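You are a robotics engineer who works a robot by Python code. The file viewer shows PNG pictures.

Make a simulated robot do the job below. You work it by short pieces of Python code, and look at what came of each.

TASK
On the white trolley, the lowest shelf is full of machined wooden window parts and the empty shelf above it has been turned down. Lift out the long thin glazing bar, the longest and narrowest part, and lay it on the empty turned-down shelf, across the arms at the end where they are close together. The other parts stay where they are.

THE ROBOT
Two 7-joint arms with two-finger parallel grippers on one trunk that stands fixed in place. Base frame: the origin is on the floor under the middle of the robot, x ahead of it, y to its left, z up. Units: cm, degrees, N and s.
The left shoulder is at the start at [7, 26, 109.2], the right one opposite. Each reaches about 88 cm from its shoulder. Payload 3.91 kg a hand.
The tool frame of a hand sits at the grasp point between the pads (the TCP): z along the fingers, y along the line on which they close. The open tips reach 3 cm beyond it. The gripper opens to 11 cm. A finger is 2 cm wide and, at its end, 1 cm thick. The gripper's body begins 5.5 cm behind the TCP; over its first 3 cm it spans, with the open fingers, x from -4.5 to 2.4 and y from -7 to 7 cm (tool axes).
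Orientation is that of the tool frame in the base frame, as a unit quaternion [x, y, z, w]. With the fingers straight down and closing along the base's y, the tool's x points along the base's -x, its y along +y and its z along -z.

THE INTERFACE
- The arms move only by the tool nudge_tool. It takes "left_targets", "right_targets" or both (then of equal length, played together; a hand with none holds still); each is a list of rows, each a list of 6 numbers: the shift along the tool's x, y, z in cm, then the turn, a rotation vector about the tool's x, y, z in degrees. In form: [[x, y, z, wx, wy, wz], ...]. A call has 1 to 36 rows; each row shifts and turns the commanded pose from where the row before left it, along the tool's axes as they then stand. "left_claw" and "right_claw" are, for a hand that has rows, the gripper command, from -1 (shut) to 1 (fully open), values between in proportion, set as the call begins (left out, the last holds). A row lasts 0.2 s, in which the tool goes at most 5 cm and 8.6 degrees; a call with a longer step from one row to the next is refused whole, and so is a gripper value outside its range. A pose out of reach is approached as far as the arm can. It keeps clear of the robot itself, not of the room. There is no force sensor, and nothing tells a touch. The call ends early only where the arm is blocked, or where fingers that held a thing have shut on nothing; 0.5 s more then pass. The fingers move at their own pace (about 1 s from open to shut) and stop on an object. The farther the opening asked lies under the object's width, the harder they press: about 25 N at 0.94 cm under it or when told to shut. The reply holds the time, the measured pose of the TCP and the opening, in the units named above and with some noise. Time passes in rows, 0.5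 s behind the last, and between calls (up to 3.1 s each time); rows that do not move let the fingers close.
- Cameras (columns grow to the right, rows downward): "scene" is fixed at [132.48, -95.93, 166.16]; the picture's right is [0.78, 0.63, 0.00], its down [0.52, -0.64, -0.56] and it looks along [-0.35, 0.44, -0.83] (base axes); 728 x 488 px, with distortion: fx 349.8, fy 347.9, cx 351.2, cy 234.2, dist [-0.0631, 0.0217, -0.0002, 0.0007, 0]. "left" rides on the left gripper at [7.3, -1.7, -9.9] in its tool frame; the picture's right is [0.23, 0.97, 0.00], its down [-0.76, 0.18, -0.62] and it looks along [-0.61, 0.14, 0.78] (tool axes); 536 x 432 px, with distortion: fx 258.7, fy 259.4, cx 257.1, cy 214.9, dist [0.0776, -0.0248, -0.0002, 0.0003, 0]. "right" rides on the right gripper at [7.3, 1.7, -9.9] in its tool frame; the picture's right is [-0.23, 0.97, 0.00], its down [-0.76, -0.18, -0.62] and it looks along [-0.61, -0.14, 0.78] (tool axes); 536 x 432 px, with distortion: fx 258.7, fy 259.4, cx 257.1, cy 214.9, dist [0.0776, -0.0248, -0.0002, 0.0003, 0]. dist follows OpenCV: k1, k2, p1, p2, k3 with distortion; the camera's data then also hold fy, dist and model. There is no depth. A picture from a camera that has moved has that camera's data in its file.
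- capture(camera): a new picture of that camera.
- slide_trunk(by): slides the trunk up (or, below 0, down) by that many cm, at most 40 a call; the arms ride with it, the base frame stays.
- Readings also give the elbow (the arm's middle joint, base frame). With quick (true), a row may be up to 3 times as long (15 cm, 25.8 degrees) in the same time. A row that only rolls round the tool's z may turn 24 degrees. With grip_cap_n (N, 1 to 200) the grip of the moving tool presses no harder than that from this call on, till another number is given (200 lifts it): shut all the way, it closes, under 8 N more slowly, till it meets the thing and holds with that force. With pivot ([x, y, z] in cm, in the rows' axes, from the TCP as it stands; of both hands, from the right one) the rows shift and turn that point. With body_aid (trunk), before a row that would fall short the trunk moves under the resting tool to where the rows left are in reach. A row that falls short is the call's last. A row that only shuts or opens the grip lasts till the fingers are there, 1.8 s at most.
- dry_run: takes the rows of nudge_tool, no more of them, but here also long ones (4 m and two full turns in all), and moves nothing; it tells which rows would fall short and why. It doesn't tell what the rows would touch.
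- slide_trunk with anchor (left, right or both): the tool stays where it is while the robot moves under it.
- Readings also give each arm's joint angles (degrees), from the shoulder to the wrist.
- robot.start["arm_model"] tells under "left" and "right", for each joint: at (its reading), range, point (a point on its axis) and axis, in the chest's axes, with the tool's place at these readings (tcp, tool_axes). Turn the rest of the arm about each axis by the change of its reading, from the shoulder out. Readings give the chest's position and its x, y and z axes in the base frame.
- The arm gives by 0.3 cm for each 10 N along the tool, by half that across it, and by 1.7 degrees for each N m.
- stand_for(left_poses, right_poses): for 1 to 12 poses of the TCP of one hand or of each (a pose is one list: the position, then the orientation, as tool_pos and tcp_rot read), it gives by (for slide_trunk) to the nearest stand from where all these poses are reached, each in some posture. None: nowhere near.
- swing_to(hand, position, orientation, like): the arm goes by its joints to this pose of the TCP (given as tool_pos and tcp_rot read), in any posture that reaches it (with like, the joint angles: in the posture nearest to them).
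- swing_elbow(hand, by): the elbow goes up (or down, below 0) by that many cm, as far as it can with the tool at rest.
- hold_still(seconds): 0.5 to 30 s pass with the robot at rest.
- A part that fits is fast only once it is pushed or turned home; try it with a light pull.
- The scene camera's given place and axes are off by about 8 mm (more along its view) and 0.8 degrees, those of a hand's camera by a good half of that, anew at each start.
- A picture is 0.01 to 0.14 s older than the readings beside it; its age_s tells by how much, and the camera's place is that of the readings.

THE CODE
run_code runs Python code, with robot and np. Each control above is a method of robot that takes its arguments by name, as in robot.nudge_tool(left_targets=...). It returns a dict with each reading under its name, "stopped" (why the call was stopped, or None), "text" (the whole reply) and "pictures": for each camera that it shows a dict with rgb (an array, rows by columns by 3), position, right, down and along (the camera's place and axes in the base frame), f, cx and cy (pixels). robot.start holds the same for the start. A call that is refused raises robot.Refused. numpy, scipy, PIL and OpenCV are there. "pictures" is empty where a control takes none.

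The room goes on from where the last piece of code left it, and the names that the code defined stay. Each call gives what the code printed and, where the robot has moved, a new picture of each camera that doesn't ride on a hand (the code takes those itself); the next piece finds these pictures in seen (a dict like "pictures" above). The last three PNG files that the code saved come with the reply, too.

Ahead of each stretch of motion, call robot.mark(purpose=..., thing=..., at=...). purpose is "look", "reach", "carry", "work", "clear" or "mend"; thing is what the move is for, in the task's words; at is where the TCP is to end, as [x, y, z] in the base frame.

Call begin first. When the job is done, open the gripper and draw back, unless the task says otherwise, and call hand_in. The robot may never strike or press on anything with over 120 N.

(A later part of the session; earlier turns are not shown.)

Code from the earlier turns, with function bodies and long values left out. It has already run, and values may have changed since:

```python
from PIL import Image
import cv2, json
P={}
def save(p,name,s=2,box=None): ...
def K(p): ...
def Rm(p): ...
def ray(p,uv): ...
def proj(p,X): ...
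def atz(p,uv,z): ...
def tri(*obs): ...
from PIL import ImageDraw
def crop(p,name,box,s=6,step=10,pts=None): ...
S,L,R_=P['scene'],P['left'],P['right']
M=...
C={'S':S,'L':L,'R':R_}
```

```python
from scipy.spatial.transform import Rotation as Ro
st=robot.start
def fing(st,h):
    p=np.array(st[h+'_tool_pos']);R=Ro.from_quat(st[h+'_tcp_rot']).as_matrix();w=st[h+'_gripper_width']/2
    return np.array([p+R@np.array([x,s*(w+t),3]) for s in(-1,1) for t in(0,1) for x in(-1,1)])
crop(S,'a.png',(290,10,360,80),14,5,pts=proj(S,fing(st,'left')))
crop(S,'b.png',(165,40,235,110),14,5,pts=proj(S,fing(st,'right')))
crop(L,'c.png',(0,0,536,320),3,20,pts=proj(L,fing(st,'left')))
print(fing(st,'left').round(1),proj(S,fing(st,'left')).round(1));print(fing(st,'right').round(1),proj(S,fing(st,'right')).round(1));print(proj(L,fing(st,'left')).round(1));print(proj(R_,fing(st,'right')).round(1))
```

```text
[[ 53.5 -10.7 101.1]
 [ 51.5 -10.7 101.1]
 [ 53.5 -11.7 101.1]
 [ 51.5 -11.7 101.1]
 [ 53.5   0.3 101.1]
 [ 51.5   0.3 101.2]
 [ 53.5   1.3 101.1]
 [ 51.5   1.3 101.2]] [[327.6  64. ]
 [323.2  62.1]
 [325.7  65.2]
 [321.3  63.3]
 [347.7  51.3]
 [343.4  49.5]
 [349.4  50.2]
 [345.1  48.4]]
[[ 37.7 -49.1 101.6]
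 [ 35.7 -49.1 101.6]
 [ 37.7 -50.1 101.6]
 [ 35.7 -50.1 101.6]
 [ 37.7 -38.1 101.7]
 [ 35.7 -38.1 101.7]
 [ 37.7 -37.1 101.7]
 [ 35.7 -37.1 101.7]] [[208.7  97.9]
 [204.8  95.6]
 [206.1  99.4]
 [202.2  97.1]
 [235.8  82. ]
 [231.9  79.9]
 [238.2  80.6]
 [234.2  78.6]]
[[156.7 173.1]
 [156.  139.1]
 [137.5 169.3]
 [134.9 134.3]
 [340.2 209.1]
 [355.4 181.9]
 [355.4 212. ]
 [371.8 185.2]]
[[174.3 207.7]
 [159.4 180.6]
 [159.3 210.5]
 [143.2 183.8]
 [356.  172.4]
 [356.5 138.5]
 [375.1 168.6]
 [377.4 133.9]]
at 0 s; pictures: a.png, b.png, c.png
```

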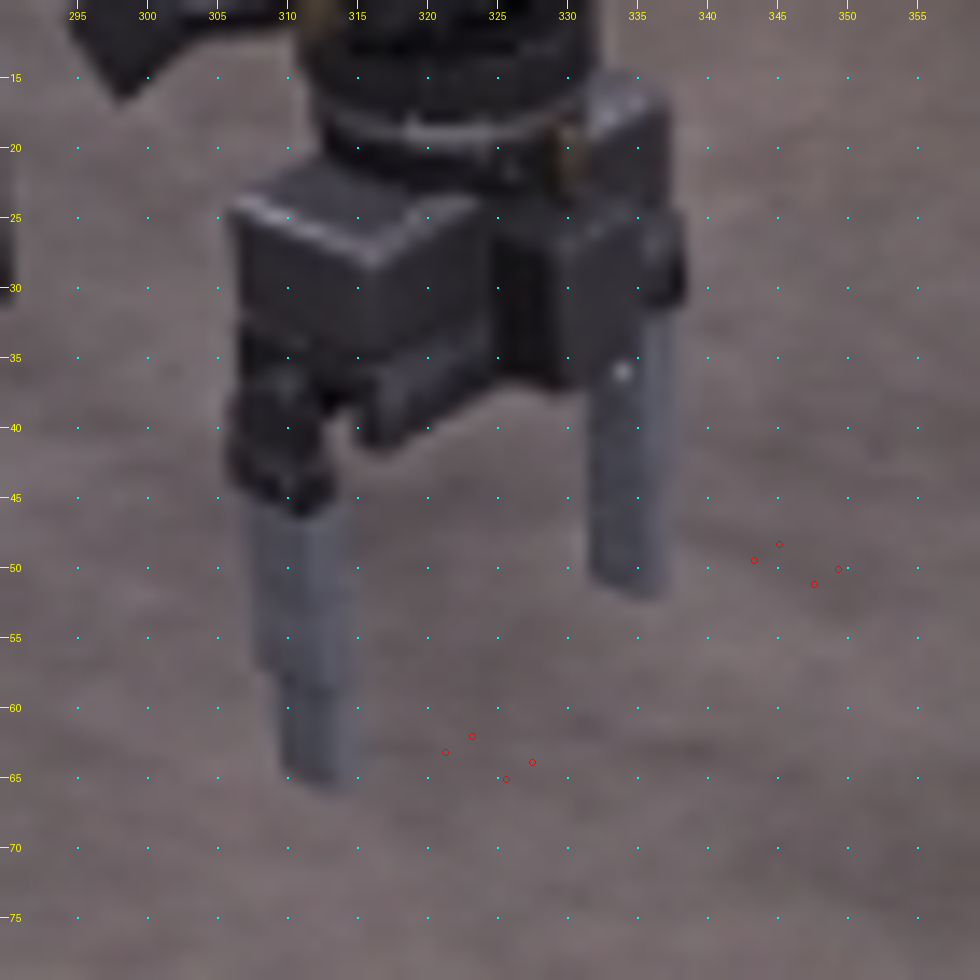

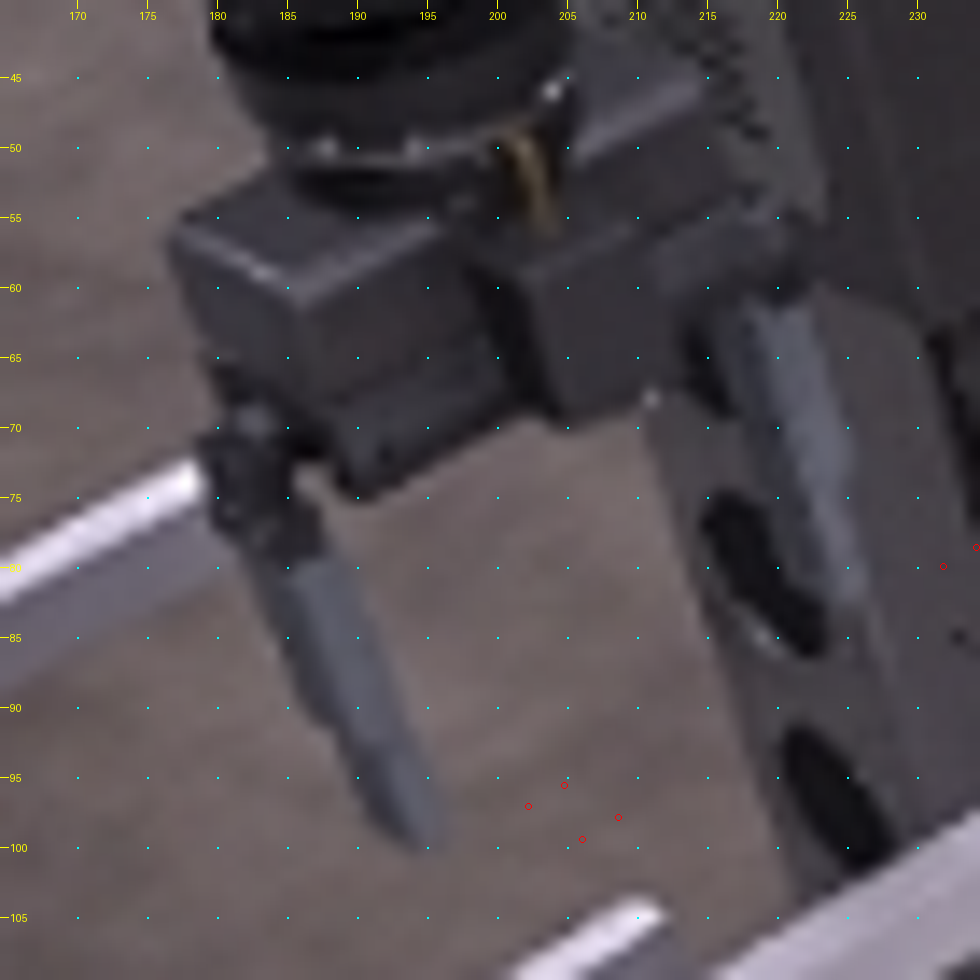

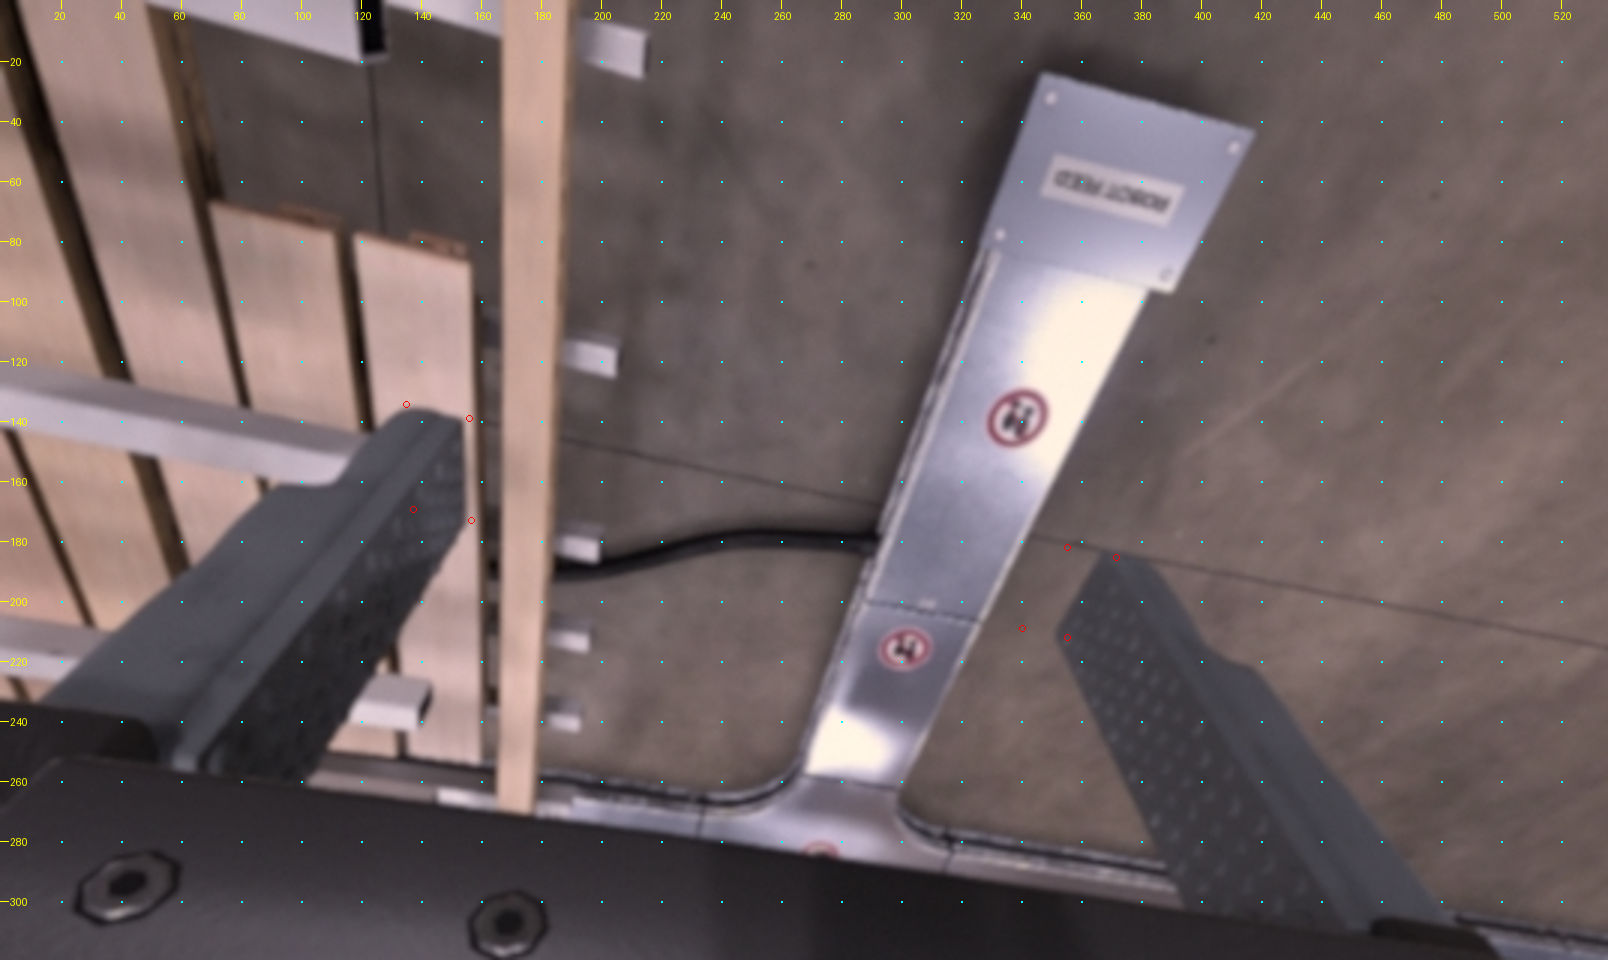

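```python
from scipy.optimize import least_squares
def corr(p,d):
    q=dict(p);R=Rm(p);U,_,Vt=np.linalg.svd(R);R=U@Vt
    q['position']=np.array(p['position'])+R.T@d[:3]
    R2=Ro.from_rotvec(np.radians(d[3:])).as_matrix()@R
    q['right'],q['down'],q['along']=R2;return q
fl,fr=fing(st,'left'),fing(st,'right')
known=[('S',fl[2],(313.5,66.3)),('S',fl[3],(309.5,64.5)),('S',fl[4],(335.8,52.6)),('S',fl[5],(331.5,50.8)),
('S',fr[2],(194.7,100.8)),('S',fr[3],(191,98.5)),('S',fr[4],(224.5,83.2)),
('L',fl[0],(154.3,174)),('L',fl[1],(154,139.5)),('L',fl[4],(351.5,211.5)),('L',fl[5],(367.5,183)),
('R',fr[0],(174,207.5)),('R',fr[1],(160,181.7)),('R',fr[4],(355.3,171.3)),('R',fr[5],(355,139.2))]
M['uptip']=dict(R=(426.5,140),L=(119,20),S=(332.3,150.3))
for s_ in [(332.3,150.3),(296.5,131),(367.5,170)]: print(tri((R_,(426.5,140)),(S,s_)))
print(tri((R_,(426.5,140)),(L,(119,20))))
M.pop('uptip')
camof={'S':0,'L':1,'R':2}
def BA(M,C,known,camof):
    keys=list(M);X0=np.array([tri(*[(C[c],uv) for c,uv in M[k].items()])[0] for k in keys])
    sig=np.array([[.8,.8,1.3,.9,.9,.9],[.45,.45,.7,.5,.5,.5],[.45,.45,.7,.5,.5,.5]])
    def f(x):
        D=x[:18].reshape(3,6);X=x[18:].reshape(-1,3);CC={c:corr(C[c],D[camof[c]]) for c in C};r=[(D/sig).ravel()]
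        for c,Xk,uv in known: r.append((proj(CC[c],Xk)[0]-uv)/(0.7 if camof[c]==0 else 1.5))
        for k,Xk in zip(keys,X):
            for c,uv in M[k].items(): r.append((proj(CC[c],Xk)[0]-uv)/0.7)
        return np.concatenate(r)
    s=least_squares(f,np.r_[np.zeros(18),X0.ravel()],loss='soft_l1',f_scale=2.5)
    return s.x[:18].reshape(3,6),s
D,s=BA(M,C,known,camof);print(D.round(2),s.cost,len(s.fun))
CC={c:corr(C[c],D[camof[c]]) for c in C}
for k,v in M.items(): print(k,tri(*[(CC[c],uv) for c,uv in v.items()]))
print(s.fun[18:48].round(1))
```

```text
(array([ 56.91, -14.84,  65.92]), [0.36, 0.36])
(array([ 48.7 , -23.92,  79.22]), [1.26, 1.26])
(array([66.58, -4.36, 50.33]), [2.14, 2.14])
(array([ 50.46, -21.37,  77.13]), [0.02, 0.02])
[[ 0.97  0.02 -1.31  0.1  -1.25 -0.56]
 [-0.23 -0.15  0.91 -0.23  0.2  -0.13]
 [-0.03 -0.01 -0.13  0.06 -0.16 -0.25]] 12.283570225279018 168
k1 (array([ 68.98, -65.83,  60.06]), [0.01, 0.01])
k2 (array([ 71.68, -64.75,  60.06]), [0.02, 0.02])
k3 (array([ 66.06, -66.32,  59.99]), [0.02, 0.02])
b1 (array([ 42.65, -76.84,  60.27]), [0.06, 0.06])
b2 (array([ 42.5 , -70.18,  60.15]), [0.09, 0.09])
b3 (array([ 42.15, -69.07,  60.16]), [0.17, 0.17])
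b4 (array([ 41.83, -62.25,  60.05]), [0.02, 0.02])
b5 (array([ 41.88, -53.19,  60.25]), [0.02, 0.02])
b6 (array([ 41.63, -46.73,  60.2 ]), [0.09, 0.09])
b7 (array([ 41.12, -44.7 ,  60.03]), [0.03, 0.03])
b8 (array([ 40.98, -38.6 ,  59.93]), [0.02, 0.02])
b9 (array([ 62.66, -60.7 ,  60.09]), [0.01, 0.01])
b10 (array([ 62.54, -54.06,  60.12]), [0.05, 0.05])
c1 (array([ 62.07, -37.22,  59.96]), [0.07, 0.09, 0.11])
c2 (array([ 62.02, -30.52,  59.87]), [0.03, 0.1, 0.09])
c3 (array([ 61.73, -29.37,  59.86]), [0.06, 0.07, 0.03])
c4 (array([ 61.67, -22.72,  59.88]), [0.03, 0.03])
c5 (array([107.49, -22.42,  59.78]), [0.04, 0.04])
c6 (array([107.76, -29.09,  59.88]), [0.04, 0.04])
s1 (array([80.52, 36.23,  7.  ]), [0.07, 0.09, 0.03])
s2 (array([122.43,  34.2 ,   7.93]), [0.11, 0.11])
l1 (array([54.86, 26.9 ,  8.14]), [0.27, 0.32, 0.05])
l2 (array([51.22, 27.  ,  7.78]), [0.19, 0.24, 0.1])
l3 (array([51.18, 43.06,  7.63]), [0.49, 0.49])
l4 (array([54.86, 43.25,  7.99]), [0.2, 0.2])
lowtip (array([ 50.56, -13.99,  54.54]), [0.02, 0.02])
lowtipb (array([ 48.58, -14.07,  54.53]), [0.04, 0.04])
[ 0.5 -0.   0.1 -0.2 -0.1 -0.3 -0.  -0.3 -0.  -0.2 -0.4 -0.2 -0.2 -0.
  0.7  0.3  0.3 -1.  -0.8  0.4 -0.1  0.1  0.4  0.3 -0.2 -0.4 -0.4  0.6
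 -0.1 -0.3]
at 0 s; pictures: none, as the robot has not moved
```

```python
S,L,R_=CC['S'],CC['L'],CC['R']
print(tri((R_,(426.5,140)),(L,(119,20)),(S,(296.5,131))))
print(tri((R_,(428.5,127.5)),(S,(293.5,129))))
for s_ in [(332.3,150.3),(367.5,170),(392.3,183.5)]: print(tri((L,(138,243)),(S,s_)))
zu=77.6
print('upper tips')
for a,b in [((234.5,97.3),(237.3,98.7)),((293.5,129),(296.5,131)),((328.3,147.8),(332.3,150.3)),((364,167.5),(367.5,170)),((388,181),(392.3,183.5)),((414.5,195.5),(419.5,198)),((451.8,216.2),(457,219))]:
    print(atz(S,a,zu).round(1),atz(S,b,zu).round(1))
print('upper roots')
for a in [(110,268.5),(145,303),(181,339.5)]: print(atz(S,a,zu).round(1))
print('R upper arm',[atz(R_,a,zu).round(1) for a in [(50,219),(310,166.5),(310,243.5),(150,272),(390,233)]])
print('low tips',[atz(L,a,54.5).round(1) for a in [(213.5,25.3),(204.5,125),(199,187),(195.5,217),(193,243.5)]])
for z in (58,59,60,61):
    print(z,'S',[atz(S,a,z).round(1) for a in [(240,126.5),(245,123),(461.5,257),(465.5,251)]])
    print(z,'L',[atz(L,a,z).round(1) for a in [(166.5,10),(187.5,10),(167,150),(182,150),(165.3,268),(177,268)]])
    print(z,'R',[atz(R_,a,z).round(1) for a in [(392.3,2),(414,2),(382.5,125),(399.5,125)]])
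```

```text
(array([ 50.54, -21.2 ,  77.37]), [0.08, 0.1, 0.05])
(array([ 48.67, -21.08,  77.26]), [0.13, 0.13])
(array([ 74.52, -21.8 ,  83.59]), [4.33, 4.33])
(array([ 84.93, -21.26,  77.42]), [0.0, 0.0])
(array([ 92.43, -21.03,  73.38]), [3.13, 3.13])
upper tips
[ 14.3 -21.3  77.6] [ 16.1 -21.3  77.6]
[ 48.9 -21.2  77.6] [ 50.7 -21.4  77.6]
[ 66.7 -21.1  77.6] [ 68.7 -21.3  77.6]
[ 83.3 -21.2  77.6] [ 85.  -21.4  77.6]
[ 93.7 -21.3  77.6] [ 95.6 -21.3  77.6]
[104.5 -21.2  77.6] [106.4 -21.1  77.6]
[118.7 -21.2  77.6] [120.6 -21.2  77.6]
upper roots
[  48.9 -100.7   77.6]
[  66.6 -100.5   77.6]
[  82.9 -100.6   77.6]
R upper arm [array([ 50.4, -84.9,  77.6]), array([ 50.5, -38.1,  77.6]), array([ 67.7, -40. ,  77.6]), array([ 68.2, -75. ,  77.6]), array([ 68.3, -24.9,  77.6])]
low tips [array([ 50.6, -14. ,  54.5]), array([ 68.6, -14. ,  54.5]), array([ 85.3, -13.8,  54.5]), array([ 95.7, -13.9,  54.5]), array([106.7, -13.8,  54.5])]
58 S [array([  8.6, -19.3,  58. ]), array([  8.6, -16.1,  58. ]), array([127.3, -19.4,  58. ]), array([127.3, -16.2,  58. ])]
58 L [array([ 50.1, -21.2,  58. ]), array([ 49.3, -17.9,  58. ]), array([ 74.7, -21.2,  58. ]), array([ 74., -18.,  58.]), array([116. , -21.2,  58. ]), array([115.2, -17.5,  58. ])]
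58 R [array([ 35. , -20.1,  58. ]), array([ 35.9, -16.7,  58. ]), array([ 55.6, -20.1,  58. ]), array([ 56.5, -16.6,  58. ])]
59 S [array([  9.8, -20. ,  59. ]), array([  9.7, -16.8,  59. ]), array([127.4, -20.1,  59. ]), array([127.4, -16.9,  59. ])]
59 L [array([ 50.1, -21. ,  59. ]), array([ 49.3, -17.7,  59. ]), array([ 74.2, -20.9,  59. ]), array([ 73.4, -17.8,  59. ]), array([114.7, -20.9,  59. ]), array([113.9, -17.4,  59. ])]
59 R [array([ 34.9, -20.5,  59. ]), array([ 35.7, -17.2,  59. ]), array([ 55.1, -20.5,  59. ]), array([ 56. , -17.1,  59. ])]
60 S [array([ 10.9, -20.7,  60. ]), array([ 10.9, -17.5,  60. ]), array([127.5, -20.8,  60. ]), array([127.4, -17.6,  60. ])]
60 L [array([ 50. , -20.7,  60. ]), array([ 49.2, -17.5,  60. ]), array([ 73.7, -20.7,  60. ]), array([ 72.9, -17.6,  60. ]), array([113.4, -20.6,  60. ]), array([112.7, -17.2,  60. ])]
60 R [array([ 34.8, -20.9,  60. ]), array([ 35.6, -17.6,  60. ]), array([ 54.6, -20.8,  60. ]), array([ 55.5, -17.5,  60. ])]
61 S [array([ 12.1, -21.5,  61. ]), array([ 12. , -18.2,  61. ]), array([127.5, -21.5,  61. ]), array([127.5, -18.4,  61. ])]
61 L [array([ 49.9, -20.5,  61. ]), array([ 49.1, -17.3,  61. ]), array([ 73.2, -20.4,  61. ]), array([ 72.4, -17.4,  61. ]), array([112.1, -20.4,  61. ]), array([111.4, -17. ,  61. ])]
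61 R [array([ 34.7, -21.3,  61. ]), array([ 35.5, -18. ,  61. ]), array([ 54.2, -21.2,  61. ]), array([ 55. , -17.9,  61. ])]
at 0 s; pictures: none, as the robot has not moved
```

```python
def avg(cam,n=6):
    rs=[robot.capture(camera=cam) for _ in range(n)];ps=[r['pictures'][cam] for r in rs]
    q=dict(ps[0]);q['rgb']=np.mean([p['rgb'] for p in ps],0).round().astype(np.uint8)
    for k in('position','right','down','along'): q[k]=np.mean([p[k] for p in ps],0)
    q2=corr(q,D[{'scene':0,'left':1,'right':2}[cam]]);q2['raw']=q;return q2
def bright(p,g=.55):
    q=dict(p);q['rgb']=(255*(p['rgb']/255.)**g).astype(np.uint8);return q
S0=avg('scene',8)
crop(bright(S0),'a.png',(130,0,350,150),7)
crop(S0,'b.png',(0,0,240,200),6)
print(robot.capture(camera='scene')['text'])
```

```text
taken
at 0 s; pictures: a.png, b.png
```

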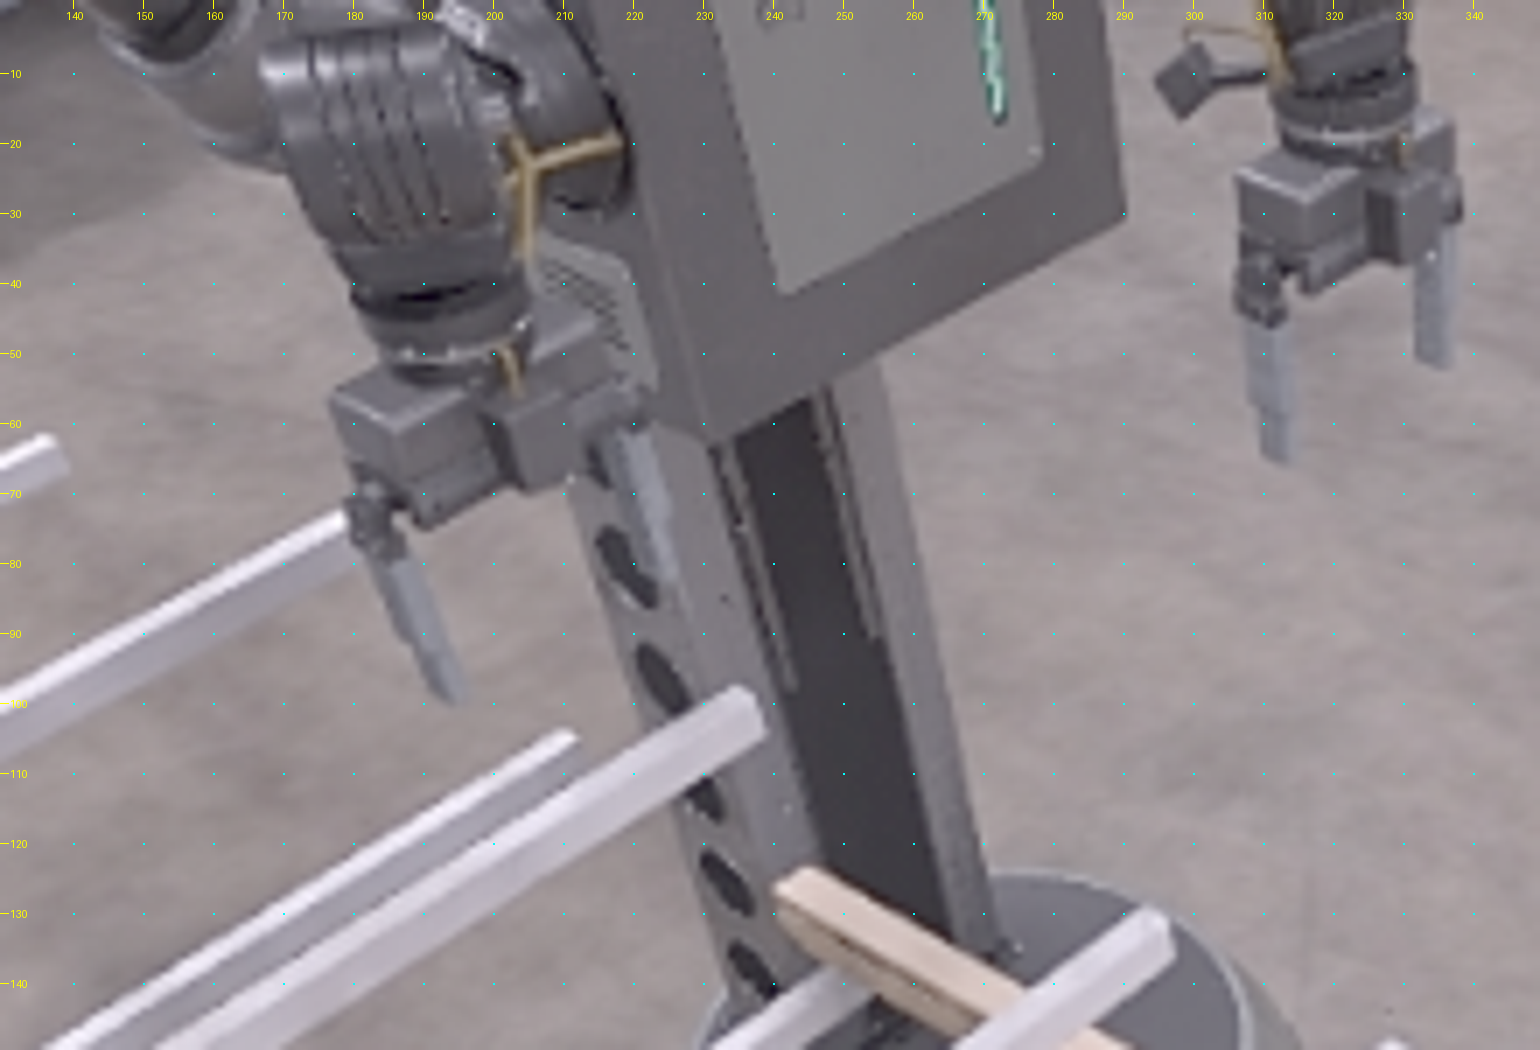

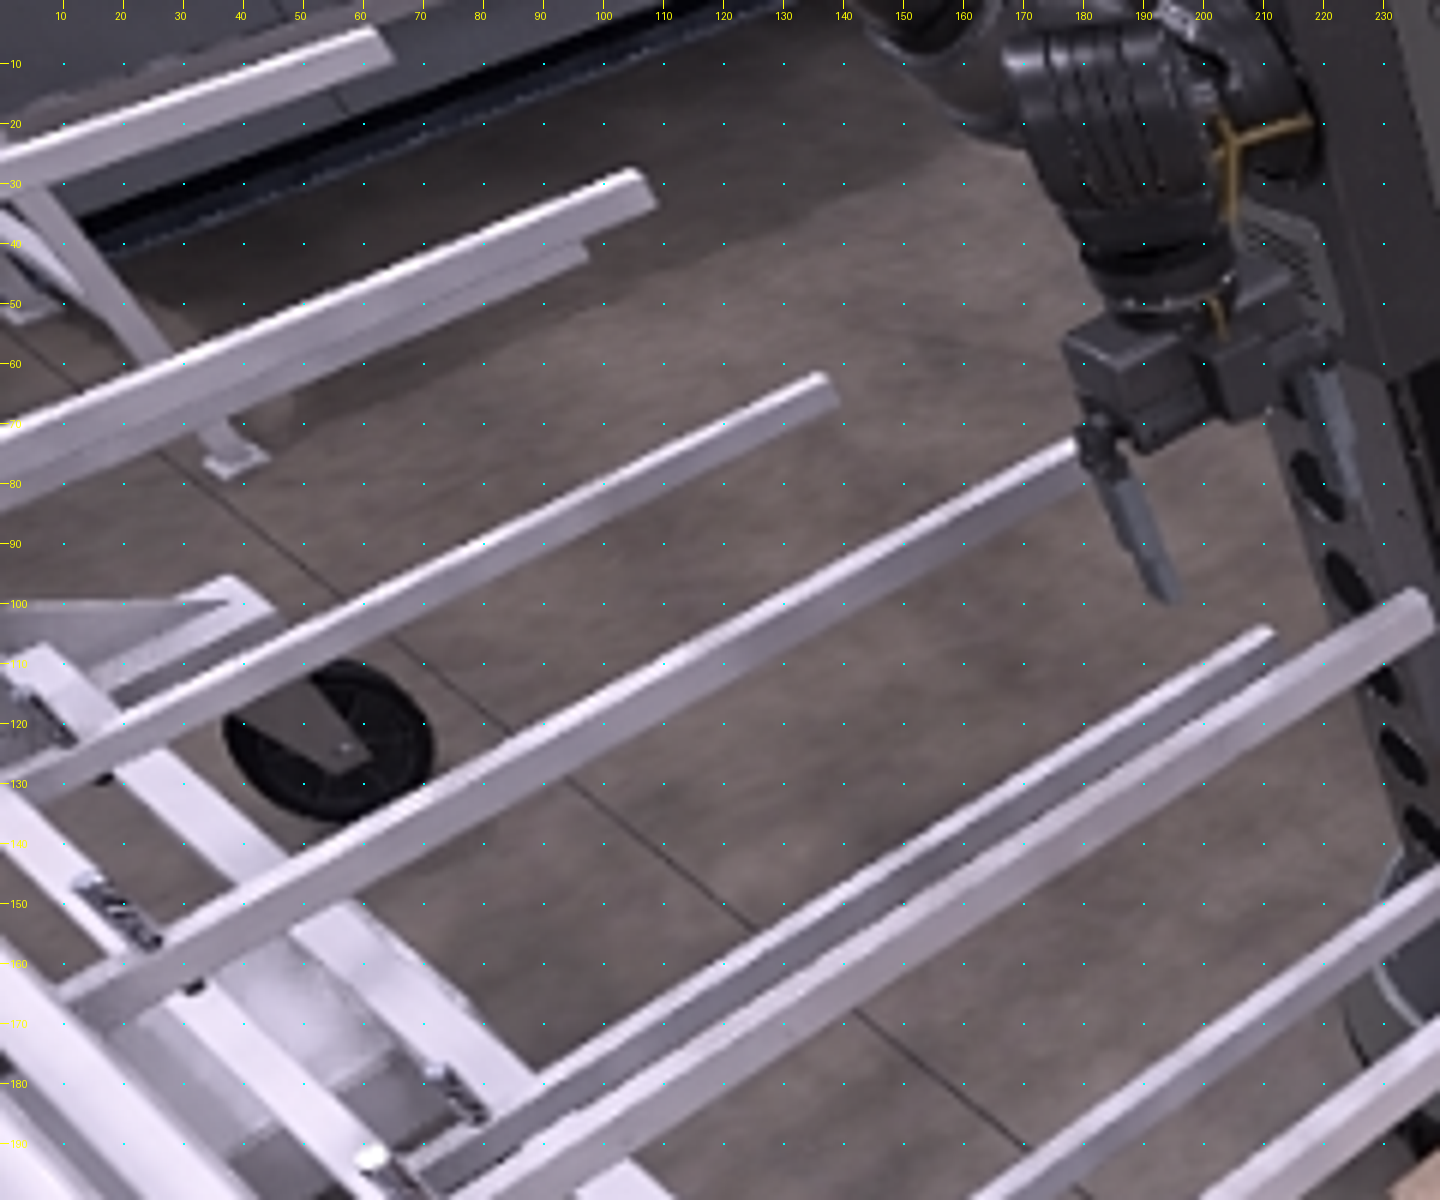

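```python
def atp(p,uv,ax,val):
    o,d=ray(p,uv); return (o+d*(val-o[ax])/d[ax]).round(1)
s=least_squares(lambda v:np.r_[proj(S,[v[0],-v[1],v[2]])[0]-(231,63.5),proj(S,[v[0],v[1],v[2]])[0]-(290.5,31)],[10,13,80]);print('chest',s.x,s.fun)
s=least_squares(lambda v:np.r_[proj(S,[v[0],-v[1],v[2]])[0]-(241,42),proj(S,[v[0],v[1],v[2]])[0]-(278.7,22)],[10,13,80]);print('panel',s.x,s.fun)
print('arm side',atp(S,(297.3,136),1,-21.2),atp(S,(332.5,155.5),1,-21.2),atp(S,(239,104),1,-21.2))
lp=np.array(st['left_tool_pos'])
print('left body',[atp(S,u,0,lp[0]+2.4)-lp for u in[(316,28),(316,35.5),(316.5,42),(337.3,16.5)]])
print('left body -x',[atp(S,u,0,lp[0]-2.4)-lp for u in[(306,24)]])
print('left prot',[atp(S,u,0,lp[0]+4.5)-lp for u in[(329.5,27),(330,37.5),(336,23.5)]])
print('left cam',[atp(S,u,1,lp[1]-1.7)-lp for u in[(298.3,16.5),(294.5,11.5),(299.5,5),(303,10)]], proj(S,L['position']))
rp=np.array(st['right_tool_pos'])
for z in (5.5,10,12,15,19,22): print(z,proj(S,rp+[0,0,z]).round(1),proj(S,lp+[0,0,z]).round(1),'px/cm',350/((rp+[0,0,z]-S['position'])@S['along']))
AM=st['arm_model'];print(proj(S,np.array(AM['right']['point'])+st['chest position']).round(1))
def Rp(p): return Ro.from_euler('y',-p,degrees=True)*Ro.from_quat([0,1,0,0])
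print(Rp(30).as_matrix().round(2))
def row(p0,R0,p1,R1): return list(R0.inv().apply(np.array(p1,float)-p0))+list((R0.inv()*R1).as_rotvec(degrees=True))
R0=Ro.from_quat(st['right_tcp_rot'])
W=[(rp,R0),(np.array([66,-11,88.]),Rp(30)),(np.array([66,-11,65.]),Rp(30)),(np.array([69.2,-19.15,60.]),Rp(30))]
r=robot.dry_run(right_targets=[row(*a,*b) for a,b in zip(W,W[1:])]);print(r)
print(robot.stand_for(right_poses=[list(p)+list(R.as_quat()) for p,R in W[1:]]))
```

```text
chest [12.75448508 17.4938952  90.69281777] [ 0.01638808  0.0295217  -0.01786912 -0.03307982]
panel [13.3761995  10.73331011 97.0807302 ] [-0.0943345  -0.18049839  0.09958075  0.19402552]
arm side [ 50.6 -21.2  74.9] [ 68.7 -21.2  74.9] [ 16.1 -21.2  74.9]
left body [array([ 2.37, -5.65, 10.06]), array([ 2.37, -5.95,  7.76]), array([ 2.37, -5.85,  5.66]), array([2.37, 5.05, 9.96])]
left body -x [array([-2.43, -5.15,  9.76])]
left prot [array([ 4.47, -1.55,  9.56]), array([ 4.47, -1.45,  6.06]), array([4.47, 1.75, 9.46])]
left cam [array([-9.03, -1.75,  9.16]), array([-10.63,  -1.75,  10.36]), array([-7.93, -1.75, 13.06]), array([-6.53, -1.75, 11.86])] [[302.87671936  19.11349929]]
5.5 [[200.4  65. ]] [[322.6  33.6]] px/cm 3.3880102028312855
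10 [[195.4  50.6]] [[321.9  19.8]] px/cm 3.514612754469487
12 [[193.1  43.8]] [[321.6  13.3]] px/cm 3.5739689429851578
15 [[189.4  33.3]] [[321.1   3.4]] px/cm 3.6668600456478644
19 [[184.3  18.4]] [[320.4 -10.6]] px/cm 3.798495757466507
22 [[180.2   6.6]] [[319.9 -21.6]] px/cm 3.9035964479794387
[[205.1  12.7]
 [189.   19.9]
 [162.8   2.6]
 [ 84.4 -53.2]
 [176.  -14.1]
 [184.3  17.7]
 [191.3  37.9]]
[[-0.87  0.    0.5 ]
 [ 0.    1.    0.  ]
 [-0.5   0.   -0.87]]
{'stopped': None, 'text': 'right hand would fall short: row 1, 2, 3 (row 1: joint 1, 2 at its end (1 is at the shoulder); short by 17.1 cm and 11.0 degrees; another posture of the arm reaches the last pose; with body_aid the robot looks for a place from which the rows are in reach)', 'right hand would fall short': 'row 1, 2, 3 (row 1: joint 1, 2 at its end (1 is at the shoulder); short by 17.1 cm and 11.0 degrees; another posture of the arm reaches the last pose; with body_aid the robot looks for a place from which the rows are in reach)', 'pictures': {}}
{'stopped': None, 'text': 'by: None', 'by': None, 'pictures': {}}
at 0 s; pictures: scene
```

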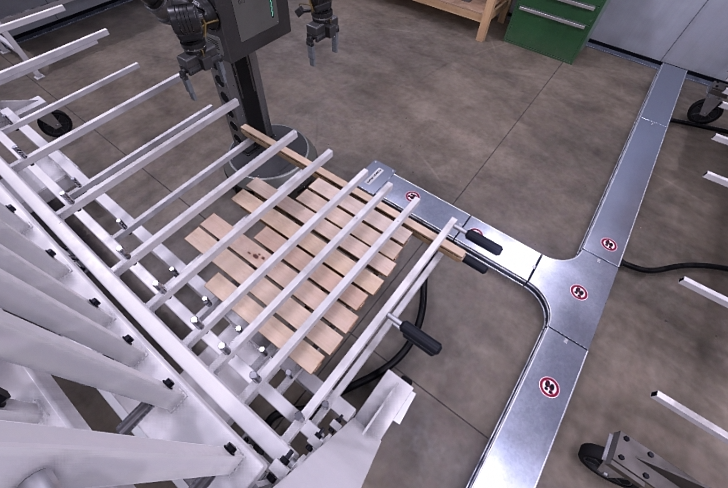

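```python
def rot(a,t):
    a=np.array(a)/np.linalg.norm(a);Kx=np.array([[0,-a[2],a[1]],[a[2],0,-a[0]],[-a[1],a[0],0]]);return np.eye(3)+np.sin(t)*Kx+(1-np.cos(t))*Kx@Kx
def FK(h,q,cz=109.2):
    m=AM[h];R=np.eye(3);t=np.array([0,0,cz]);pts=[];ax=[]
    for i in range(7):
        p=np.array(m['point'][i]);a=np.array(m['axis'][i]);pts.append(R@p+t);ax.append(R@a)
        Ri=rot(a,np.radians(q[i]-m['at'][i]));t=t+R@(p-Ri@p);R=R@Ri
    T=R@np.array(m['tool_axes']).T
    return R@np.array(m['tcp'])+t,T,np.array(pts),np.array(ax)
def IK(h,p,Rt,q0,cz=109.2,it=60,marg=1):
    lo,hi=np.array(AM[h]['range']).T;q=np.array(q0,float)
    for _ in range(it):
        P_,T,pts,ax=FK(h,q,cz);e=np.r_[p-P_,20*Ro.from_matrix(Rt@T.T).as_rotvec()]
        if np.linalg.norm(e)<.02: break
        J=np.vstack([np.cross(ax,P_-pts).T,20*ax.T]);free=np.ones(7,bool)
        for _2 in range(3):
            Jf=J*free;dq=np.degrees(Jf.T@np.linalg.solve(Jf@Jf.T+1.0*np.eye(6),e))
            b=((q<=lo+marg)&(dq<0))|((q>=hi-marg)&(dq>0))
            if not b.any():break
            free&=~b
        dq*=min(1,20/(abs(dq).max()+1e-9));q=np.clip(q+dq,lo+marg,hi-marg)
    return q,np.linalg.norm(e)
AX=[-59,-22,15.1,49.6,67.6,84.1,94.6,105.4,119.6]
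BOX=[([x-1,-100,74.9],[x+1,-21.2,77.4]) for x in AX]
LOW=[([x-1,-100,52],[x+1,-14,54.5]) for x in AX]
def dbox(X,B):
    lo=np.array([b[0] for b in B]);hi=np.array([b[1] for b in B]);d=np.maximum(lo[None]-X[:,None],X[:,None]-hi[None])
    return (np.linalg.norm(np.maximum(d,0),axis=2)+np.minimum(d.max(2),0)).min()
def seg(a,b,n=15): return np.linspace(a,b,n)
def boxpts(lo,hi,n=(5,13,5)): return np.array(np.meshgrid(*[np.linspace(lo[i],hi[i],n[i]) for i in range(3)])).reshape(3,-1).T
def handpts(h):
    s=1 if h=='right' else -1
    al=np.array([-.61,-.14*s,.78]);ri=np.array([-.23*s,.97,0]);dn=np.array([-.76,-.18*s,-.62])
    cam=boxpts([-2.3,-2.3,-3],[2.3,2.3,0],(4,4,3))@np.array([ri,dn,al])+[7.3,1.7*s,-9.9]
    return dict(body=np.vstack([boxpts([-2.4,-6,-10],[2.4,6,-5.5]),boxpts([-4.5,-2,-10],[-2.4,2,-5.5],(2,4,4))]),cam=cam)
HP={h:handpts(h) for h in('left','right')}
def parts(h,q,cz):
    p,T,pts,ax=FK(h,q,cz)
    return dict(up=(seg(pts[1],pts[3],25),5),fore=(seg(pts[3],pts[4]),4),j5=(seg(pts[4]-2.5*ax[4],pts[4]+2.5*ax[4],5),3.6),j6=(seg(pts[5]-2.2*ax[5],pts[5]+2.2*ax[5],5),3.5),wr=(seg(pts[5],p-11*T[:,2],8),3.3),body=(HP[h]['body']@T.T+p,0),cam=(HP[h]['cam']@T.T+p,0))
def clear(h,q,cz,B=None):
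    B=B or BOX+LOW
    return {k:round(float(dbox(X,B)-r),1) for k,(X,r) in parts(h,q,cz).items()}
rng=np.random.default_rng(0)
def sols(h,p,Rt,cz,n=50):
    lo,hi=np.array(AM[h]['range']).T;out=[]
    for _ in range(n):
        q,e=IK(h,np.array(p,float),Rt,rng.uniform(lo,hi),cz)
        if e<.05: out.append(q)
    return out
import time;t=time.time()
flip=Ro.from_euler('z',180,degrees=True)
for cz in(109.2,100):
  for pit in(22,30,36):
    for nm,Rr in(('near',Rp(pit)),('far',Rp(pit)*flip)):
        ss=sols('right',[69.2,-19.15,60],Rr.as_matrix(),cz,40)
        ss.sort(key=lambda q:-min(clear('right',q,cz).values()))
        print(cz,pit,nm,len(ss))
        for q in ss[:2]: print('   ',q.round(0),FK('right',q,cz)[2][3].round(0),clear('right',q,cz))
print(time.time()-t)
```

```text
109.2 22 near 11
    [ 46. -21.  30.  46.  47. -48. -61.] [ 35. -14.  86.] {'up': 13.1, 'fore': 4.9, 'j5': 7.1, 'j6': 0.8, 'wr': 0.5, 'body': 4.1, 'cam': 8.2}
    [  81.    5. -144.   52.  -28.    2.  155.] [ 44. -27. 101.] {'up': 18.7, 'fore': 6.8, 'j5': 5.9, 'j6': 1.5, 'wr': 0.5, 'body': 4.1, 'cam': 8.2}
109.2 22 far 30
    [  76.    9. -127.   50.  -37.   -4.  -39.] [ 43. -29.  99.] {'up': 16.8, 'fore': 6.4, 'j5': 6.0, 'j6': 1.4, 'wr': 0.5, 'body': 4.7, 'cam': 1.8}
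    [ 44. -20.  24.  47.  45. -52. 125.] [ 34. -15.  85.] {'up': 12.8, 'fore': 4.3, 'j5': 6.5, 'j6': 1.0, 'wr': 0.5, 'body': 4.7, 'cam': 1.8}
109.2 30 near 19
    [ 35. -19.  17.  58.  33. -52. -44.] [ 30. -15.  81.] {'up': 9.2, 'fore': 2.5, 'j5': 3.2, 'j6': 3.2, 'wr': 2.3, 'body': 4.0, 'cam': 8.7}
    [  72.   15. -115.   57.  -34.  -21.  133.] [ 42. -33.  97.] {'up': 15.3, 'fore': 5.4, 'j5': 4.8, 'j6': 3.0, 'wr': 2.3, 'body': 4.0, 'cam': 8.7}
109.2 30 far 23
    [ 81. -21. 145.  61.  15.  -7.  36.] [ 42. -14. 101.] {'up': 20.8, 'fore': 4.9, 'j5': 3.2, 'j6': 2.3, 'wr': 2.3, 'body': 5.0, 'cam': -0.3}
    [  82.    6. -146.   60.  -23.  -11.  -22.] [ 44. -28. 101.] {'up': 19.2, 'fore': 5.1, 'j5': 3.8, 'j6': 3.7, 'wr': 2.3, 'body': 5.0, 'cam': -0.3}
109.2 36 near 17
    [ 63.  20. -96.  62. -31. -35. 114.] [ 39. -36.  92.] {'up': 12.4, 'fore': 2.4, 'j5': 2.5, 'j6': 2.5, 'wr': 3.7, 'body': 4.2, 'cam': 8.1}
    [ 59.  21. -88.  61. -31. -38. 107.] [ 38. -36.  91.] {'up': 11.7, 'fore': 1.7, 'j5': 2.3, 'j6': 2.5, 'wr': 3.7, 'body': 4.2, 'cam': 8.1}
109.2 36 far 19
    [ 32. -20.  20.  62.  27. -48. 137.] [ 28. -14.  80.] {'up': 7.8, 'fore': 2.0, 'j5': 1.6, 'j6': 2.8, 'wr': 3.7, 'body': 5.6, 'cam': -0.4}
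    [ 32. -20.  20.  62.  27. -48. 137.] [ 28. -14.  80.] {'up': 7.9, 'fore': 2.1, 'j5': 1.7, 'j6': 2.7, 'wr': 3.7, 'body': 5.6, 'cam': -0.4}
100 22 near 14
    [ 71.  18. -83.  59. -63. -29. 121.] [ 42. -35.  89.] {'up': 8.0, 'fore': 5.0, 'j5': 4.0, 'j6': 0.8, 'wr': 0.5, 'body': 4.1, 'cam': 8.2}
    [ 40. -10.  -7.  64.  48. -80. -38.] [ 33. -19.  73.] {'up': 4.4, 'fore': 1.1, 'j5': 4.6, 'j6': 1.4, 'wr': 0.5, 'body': 4.1, 'cam': 8.2}
100 22 far 21
    [  95.    7. -146.   68.  -30.    2.  -19.] [ 45. -29. 101.] {'up': 17.7, 'fore': 6.8, 'j5': 5.8, 'j6': 1.5, 'wr': 0.5, 'body': 4.7, 'cam': 1.8}
    [  92.   10. -138.   67.  -36.   -1.  -24.] [ 45. -30.  99.] {'up': 17.2, 'fore': 6.6, 'j5': 6.2, 'j6': 1.5, 'wr': 0.5, 'body': 4.7, 'cam': 1.8}
100 30 near 11
    [ 40. -22.  14.  68.  57. -62. -65.] [ 32. -13.  75.] {'up': 5.2, 'fore': 4.3, 'j5': 5.1, 'j6': 2.5, 'wr': 2.3, 'body': 4.0, 'cam': 8.7}
    [ 74.  22. -93.  70. -52. -31. 128.] [ 42. -37.  90.] {'up': 9.0, 'fore': 4.4, 'j5': 4.8, 'j6': 2.9, 'wr': 2.3, 'body': 4.0, 'cam': 8.7}
100 30 far 28
    [  83.   19. -113.   71.  -45.  -23.  -40.] [ 43. -36.  94.] {'up': 12.5, 'fore': 5.5, 'j5': 4.9, 'j6': 3.3, 'wr': 2.3, 'body': 5.0, 'cam': -0.3}
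    [  89.   16. -128.   73.  -38.  -17.  -30.] [ 44. -34.  97.] {'up': 15.3, 'fore': 5.6, 'j5': 4.5, 'j6': 3.6, 'wr': 2.3, 'body': 5.0, 'cam': -0.3}
100 36 near 18
    [  85.   20. -120.   76.  -37.  -28.  144.] [ 43. -36.  95.] {'up': 13.4, 'fore': 3.8, 'j5': 2.8, 'j6': 2.9, 'wr': 3.7, 'body': 4.2, 'cam': 8.1}
    [  79.   22. -109.   76.  -41.  -32.  136.] [ 42. -38.  92.] {'up': 11.2, 'fore': 3.6, 'j5': 3.0, 'j6': 2.7, 'wr': 3.7, 'body': 4.2, 'cam': 8.1}
100 36 far 23
    [  94.   10. -146.   78.  -25.  -20.  -18.] [ 45. -31. 100.] {'up': 17.7, 'fore': 3.6, 'j5': 2.3, 'j6': 3.4, 'wr': 3.7, 'body': 5.6, 'cam': -0.4}
    [ 30. -11.  -4.  77.  32. -69. 152.] [ 28. -19.  70.] {'up': 0.5, 'fore': 1.3, 'j5': 1.4, 'j6': 3.1, 'wr': 3.7, 'body': 5.6, 'cam': -0.4}
4.7087647914886475
at 0 s; pictures: none, as the robot has not moved
```

```python
L0=avg('left',6);R0p=avg('right',6)
crop(bright(R0p,.6),'a.png',(340,0,500,250),6)
crop(bright(L0,.7),'b.png',(0,0,220,270),5)
for xx in(-1,-.5,0):
    print(xx,[ (atp(R_,u,0,rp[0]+xx)-rp).round(2) for u in[(355,139.2),(375,137),(393,158),(409,161),(440,188),(474,222)]])
print('handles',[atz(S,u,76.2).round(1) for u in[(454,225),(466,232),(499,250),(390,317),(402,326),(437,348)]])
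print('far arms',[atz(S,u,77.4).round(1) for u in[(62,4),(105,28),(179,72)]])
qs=np.array(st['right_joint angles']);ql=np.array(st['left_joint angles'])
tgt=np.array([55,-16,86.])
ss=sols('right',tgt,Rp(30).as_matrix(),109.2,150)
ss=[q for q in ss if q[2]<-60];ss.sort(key=lambda q:q[2])
for q in ss[::3]:
    path=np.array([FK('right',qs+(q-qs)*t)[0] for t in np.linspace(0,1,21)]);d=(tgt-rp)/np.linalg.norm(tgt-rp);v=path-rp
    print(q.round(0),FK('right',q)[2][3].round(0),'dev',np.linalg.norm(v-np.outer(v@d,d),axis=1).max().round(1),'minz',path[:,2].min().round(1),path[10].round(0))
```

```text
-1 [array([-0.98,  5.54, -2.96]), array([-0.98,  6.34, -2.66]), array([-0.98,  6.34, -0.36]), array([-0.98,  6.74,  0.14]), array([-0.98,  6.84,  2.24]), array([-0.98,  6.84,  4.04])]
-0.5 [array([-0.48,  5.74, -3.96]), array([-0.48,  6.74, -3.66]), array([-0.48,  6.74, -1.16]), array([-0.48,  7.14, -0.66]), array([-0.48,  7.24,  1.64]), array([-0.48,  7.24,  3.54])]
0 [array([ 0.02,  6.04, -4.96]), array([ 0.02,  7.04, -4.66]), array([ 0.02,  7.04, -1.96]), array([ 0.02,  7.54, -1.46]), array([0.02, 7.64, 0.94]), array([0.02, 7.64, 3.14])]
handles [array([120.8, -22.8,  76.2]), array([125.2, -22.9,  76.2]), array([136.6, -22.6,  76.2]), array([121.9, -61.4,  76.2]), array([125.9, -61.5,  76.2]), array([136.4, -61. ,  76.2])]
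far arms [array([-142. ,  -21.1,   77.4]), array([-92.5, -21.5,  77.4]), array([-22.3, -23.6,  77.4])]
[ 125.    7. -146.  119.  -37.  -19. -170.] [ 39. -29. 129.] dev 13.5 minz 81.2 [ 44. -28.  83.]
[ 123.   10. -140.  119.  -43.  -19. -171.] [ 40. -31. 127.] dev 14.0 minz 81.4 [ 44. -31.  83.]
[ 123.   10. -140.  119.  -43.  -19. -171.] [ 40. -31. 127.] dev 14.0 minz 81.4 [ 44. -31.  83.]
[ 122.   10. -140.  119.  -43.  -19. -171.] [ 40. -31. 127.] dev 14.0 minz 81.4 [ 44. -31.  83.]
at 0 s; pictures: a.png, b.png
```

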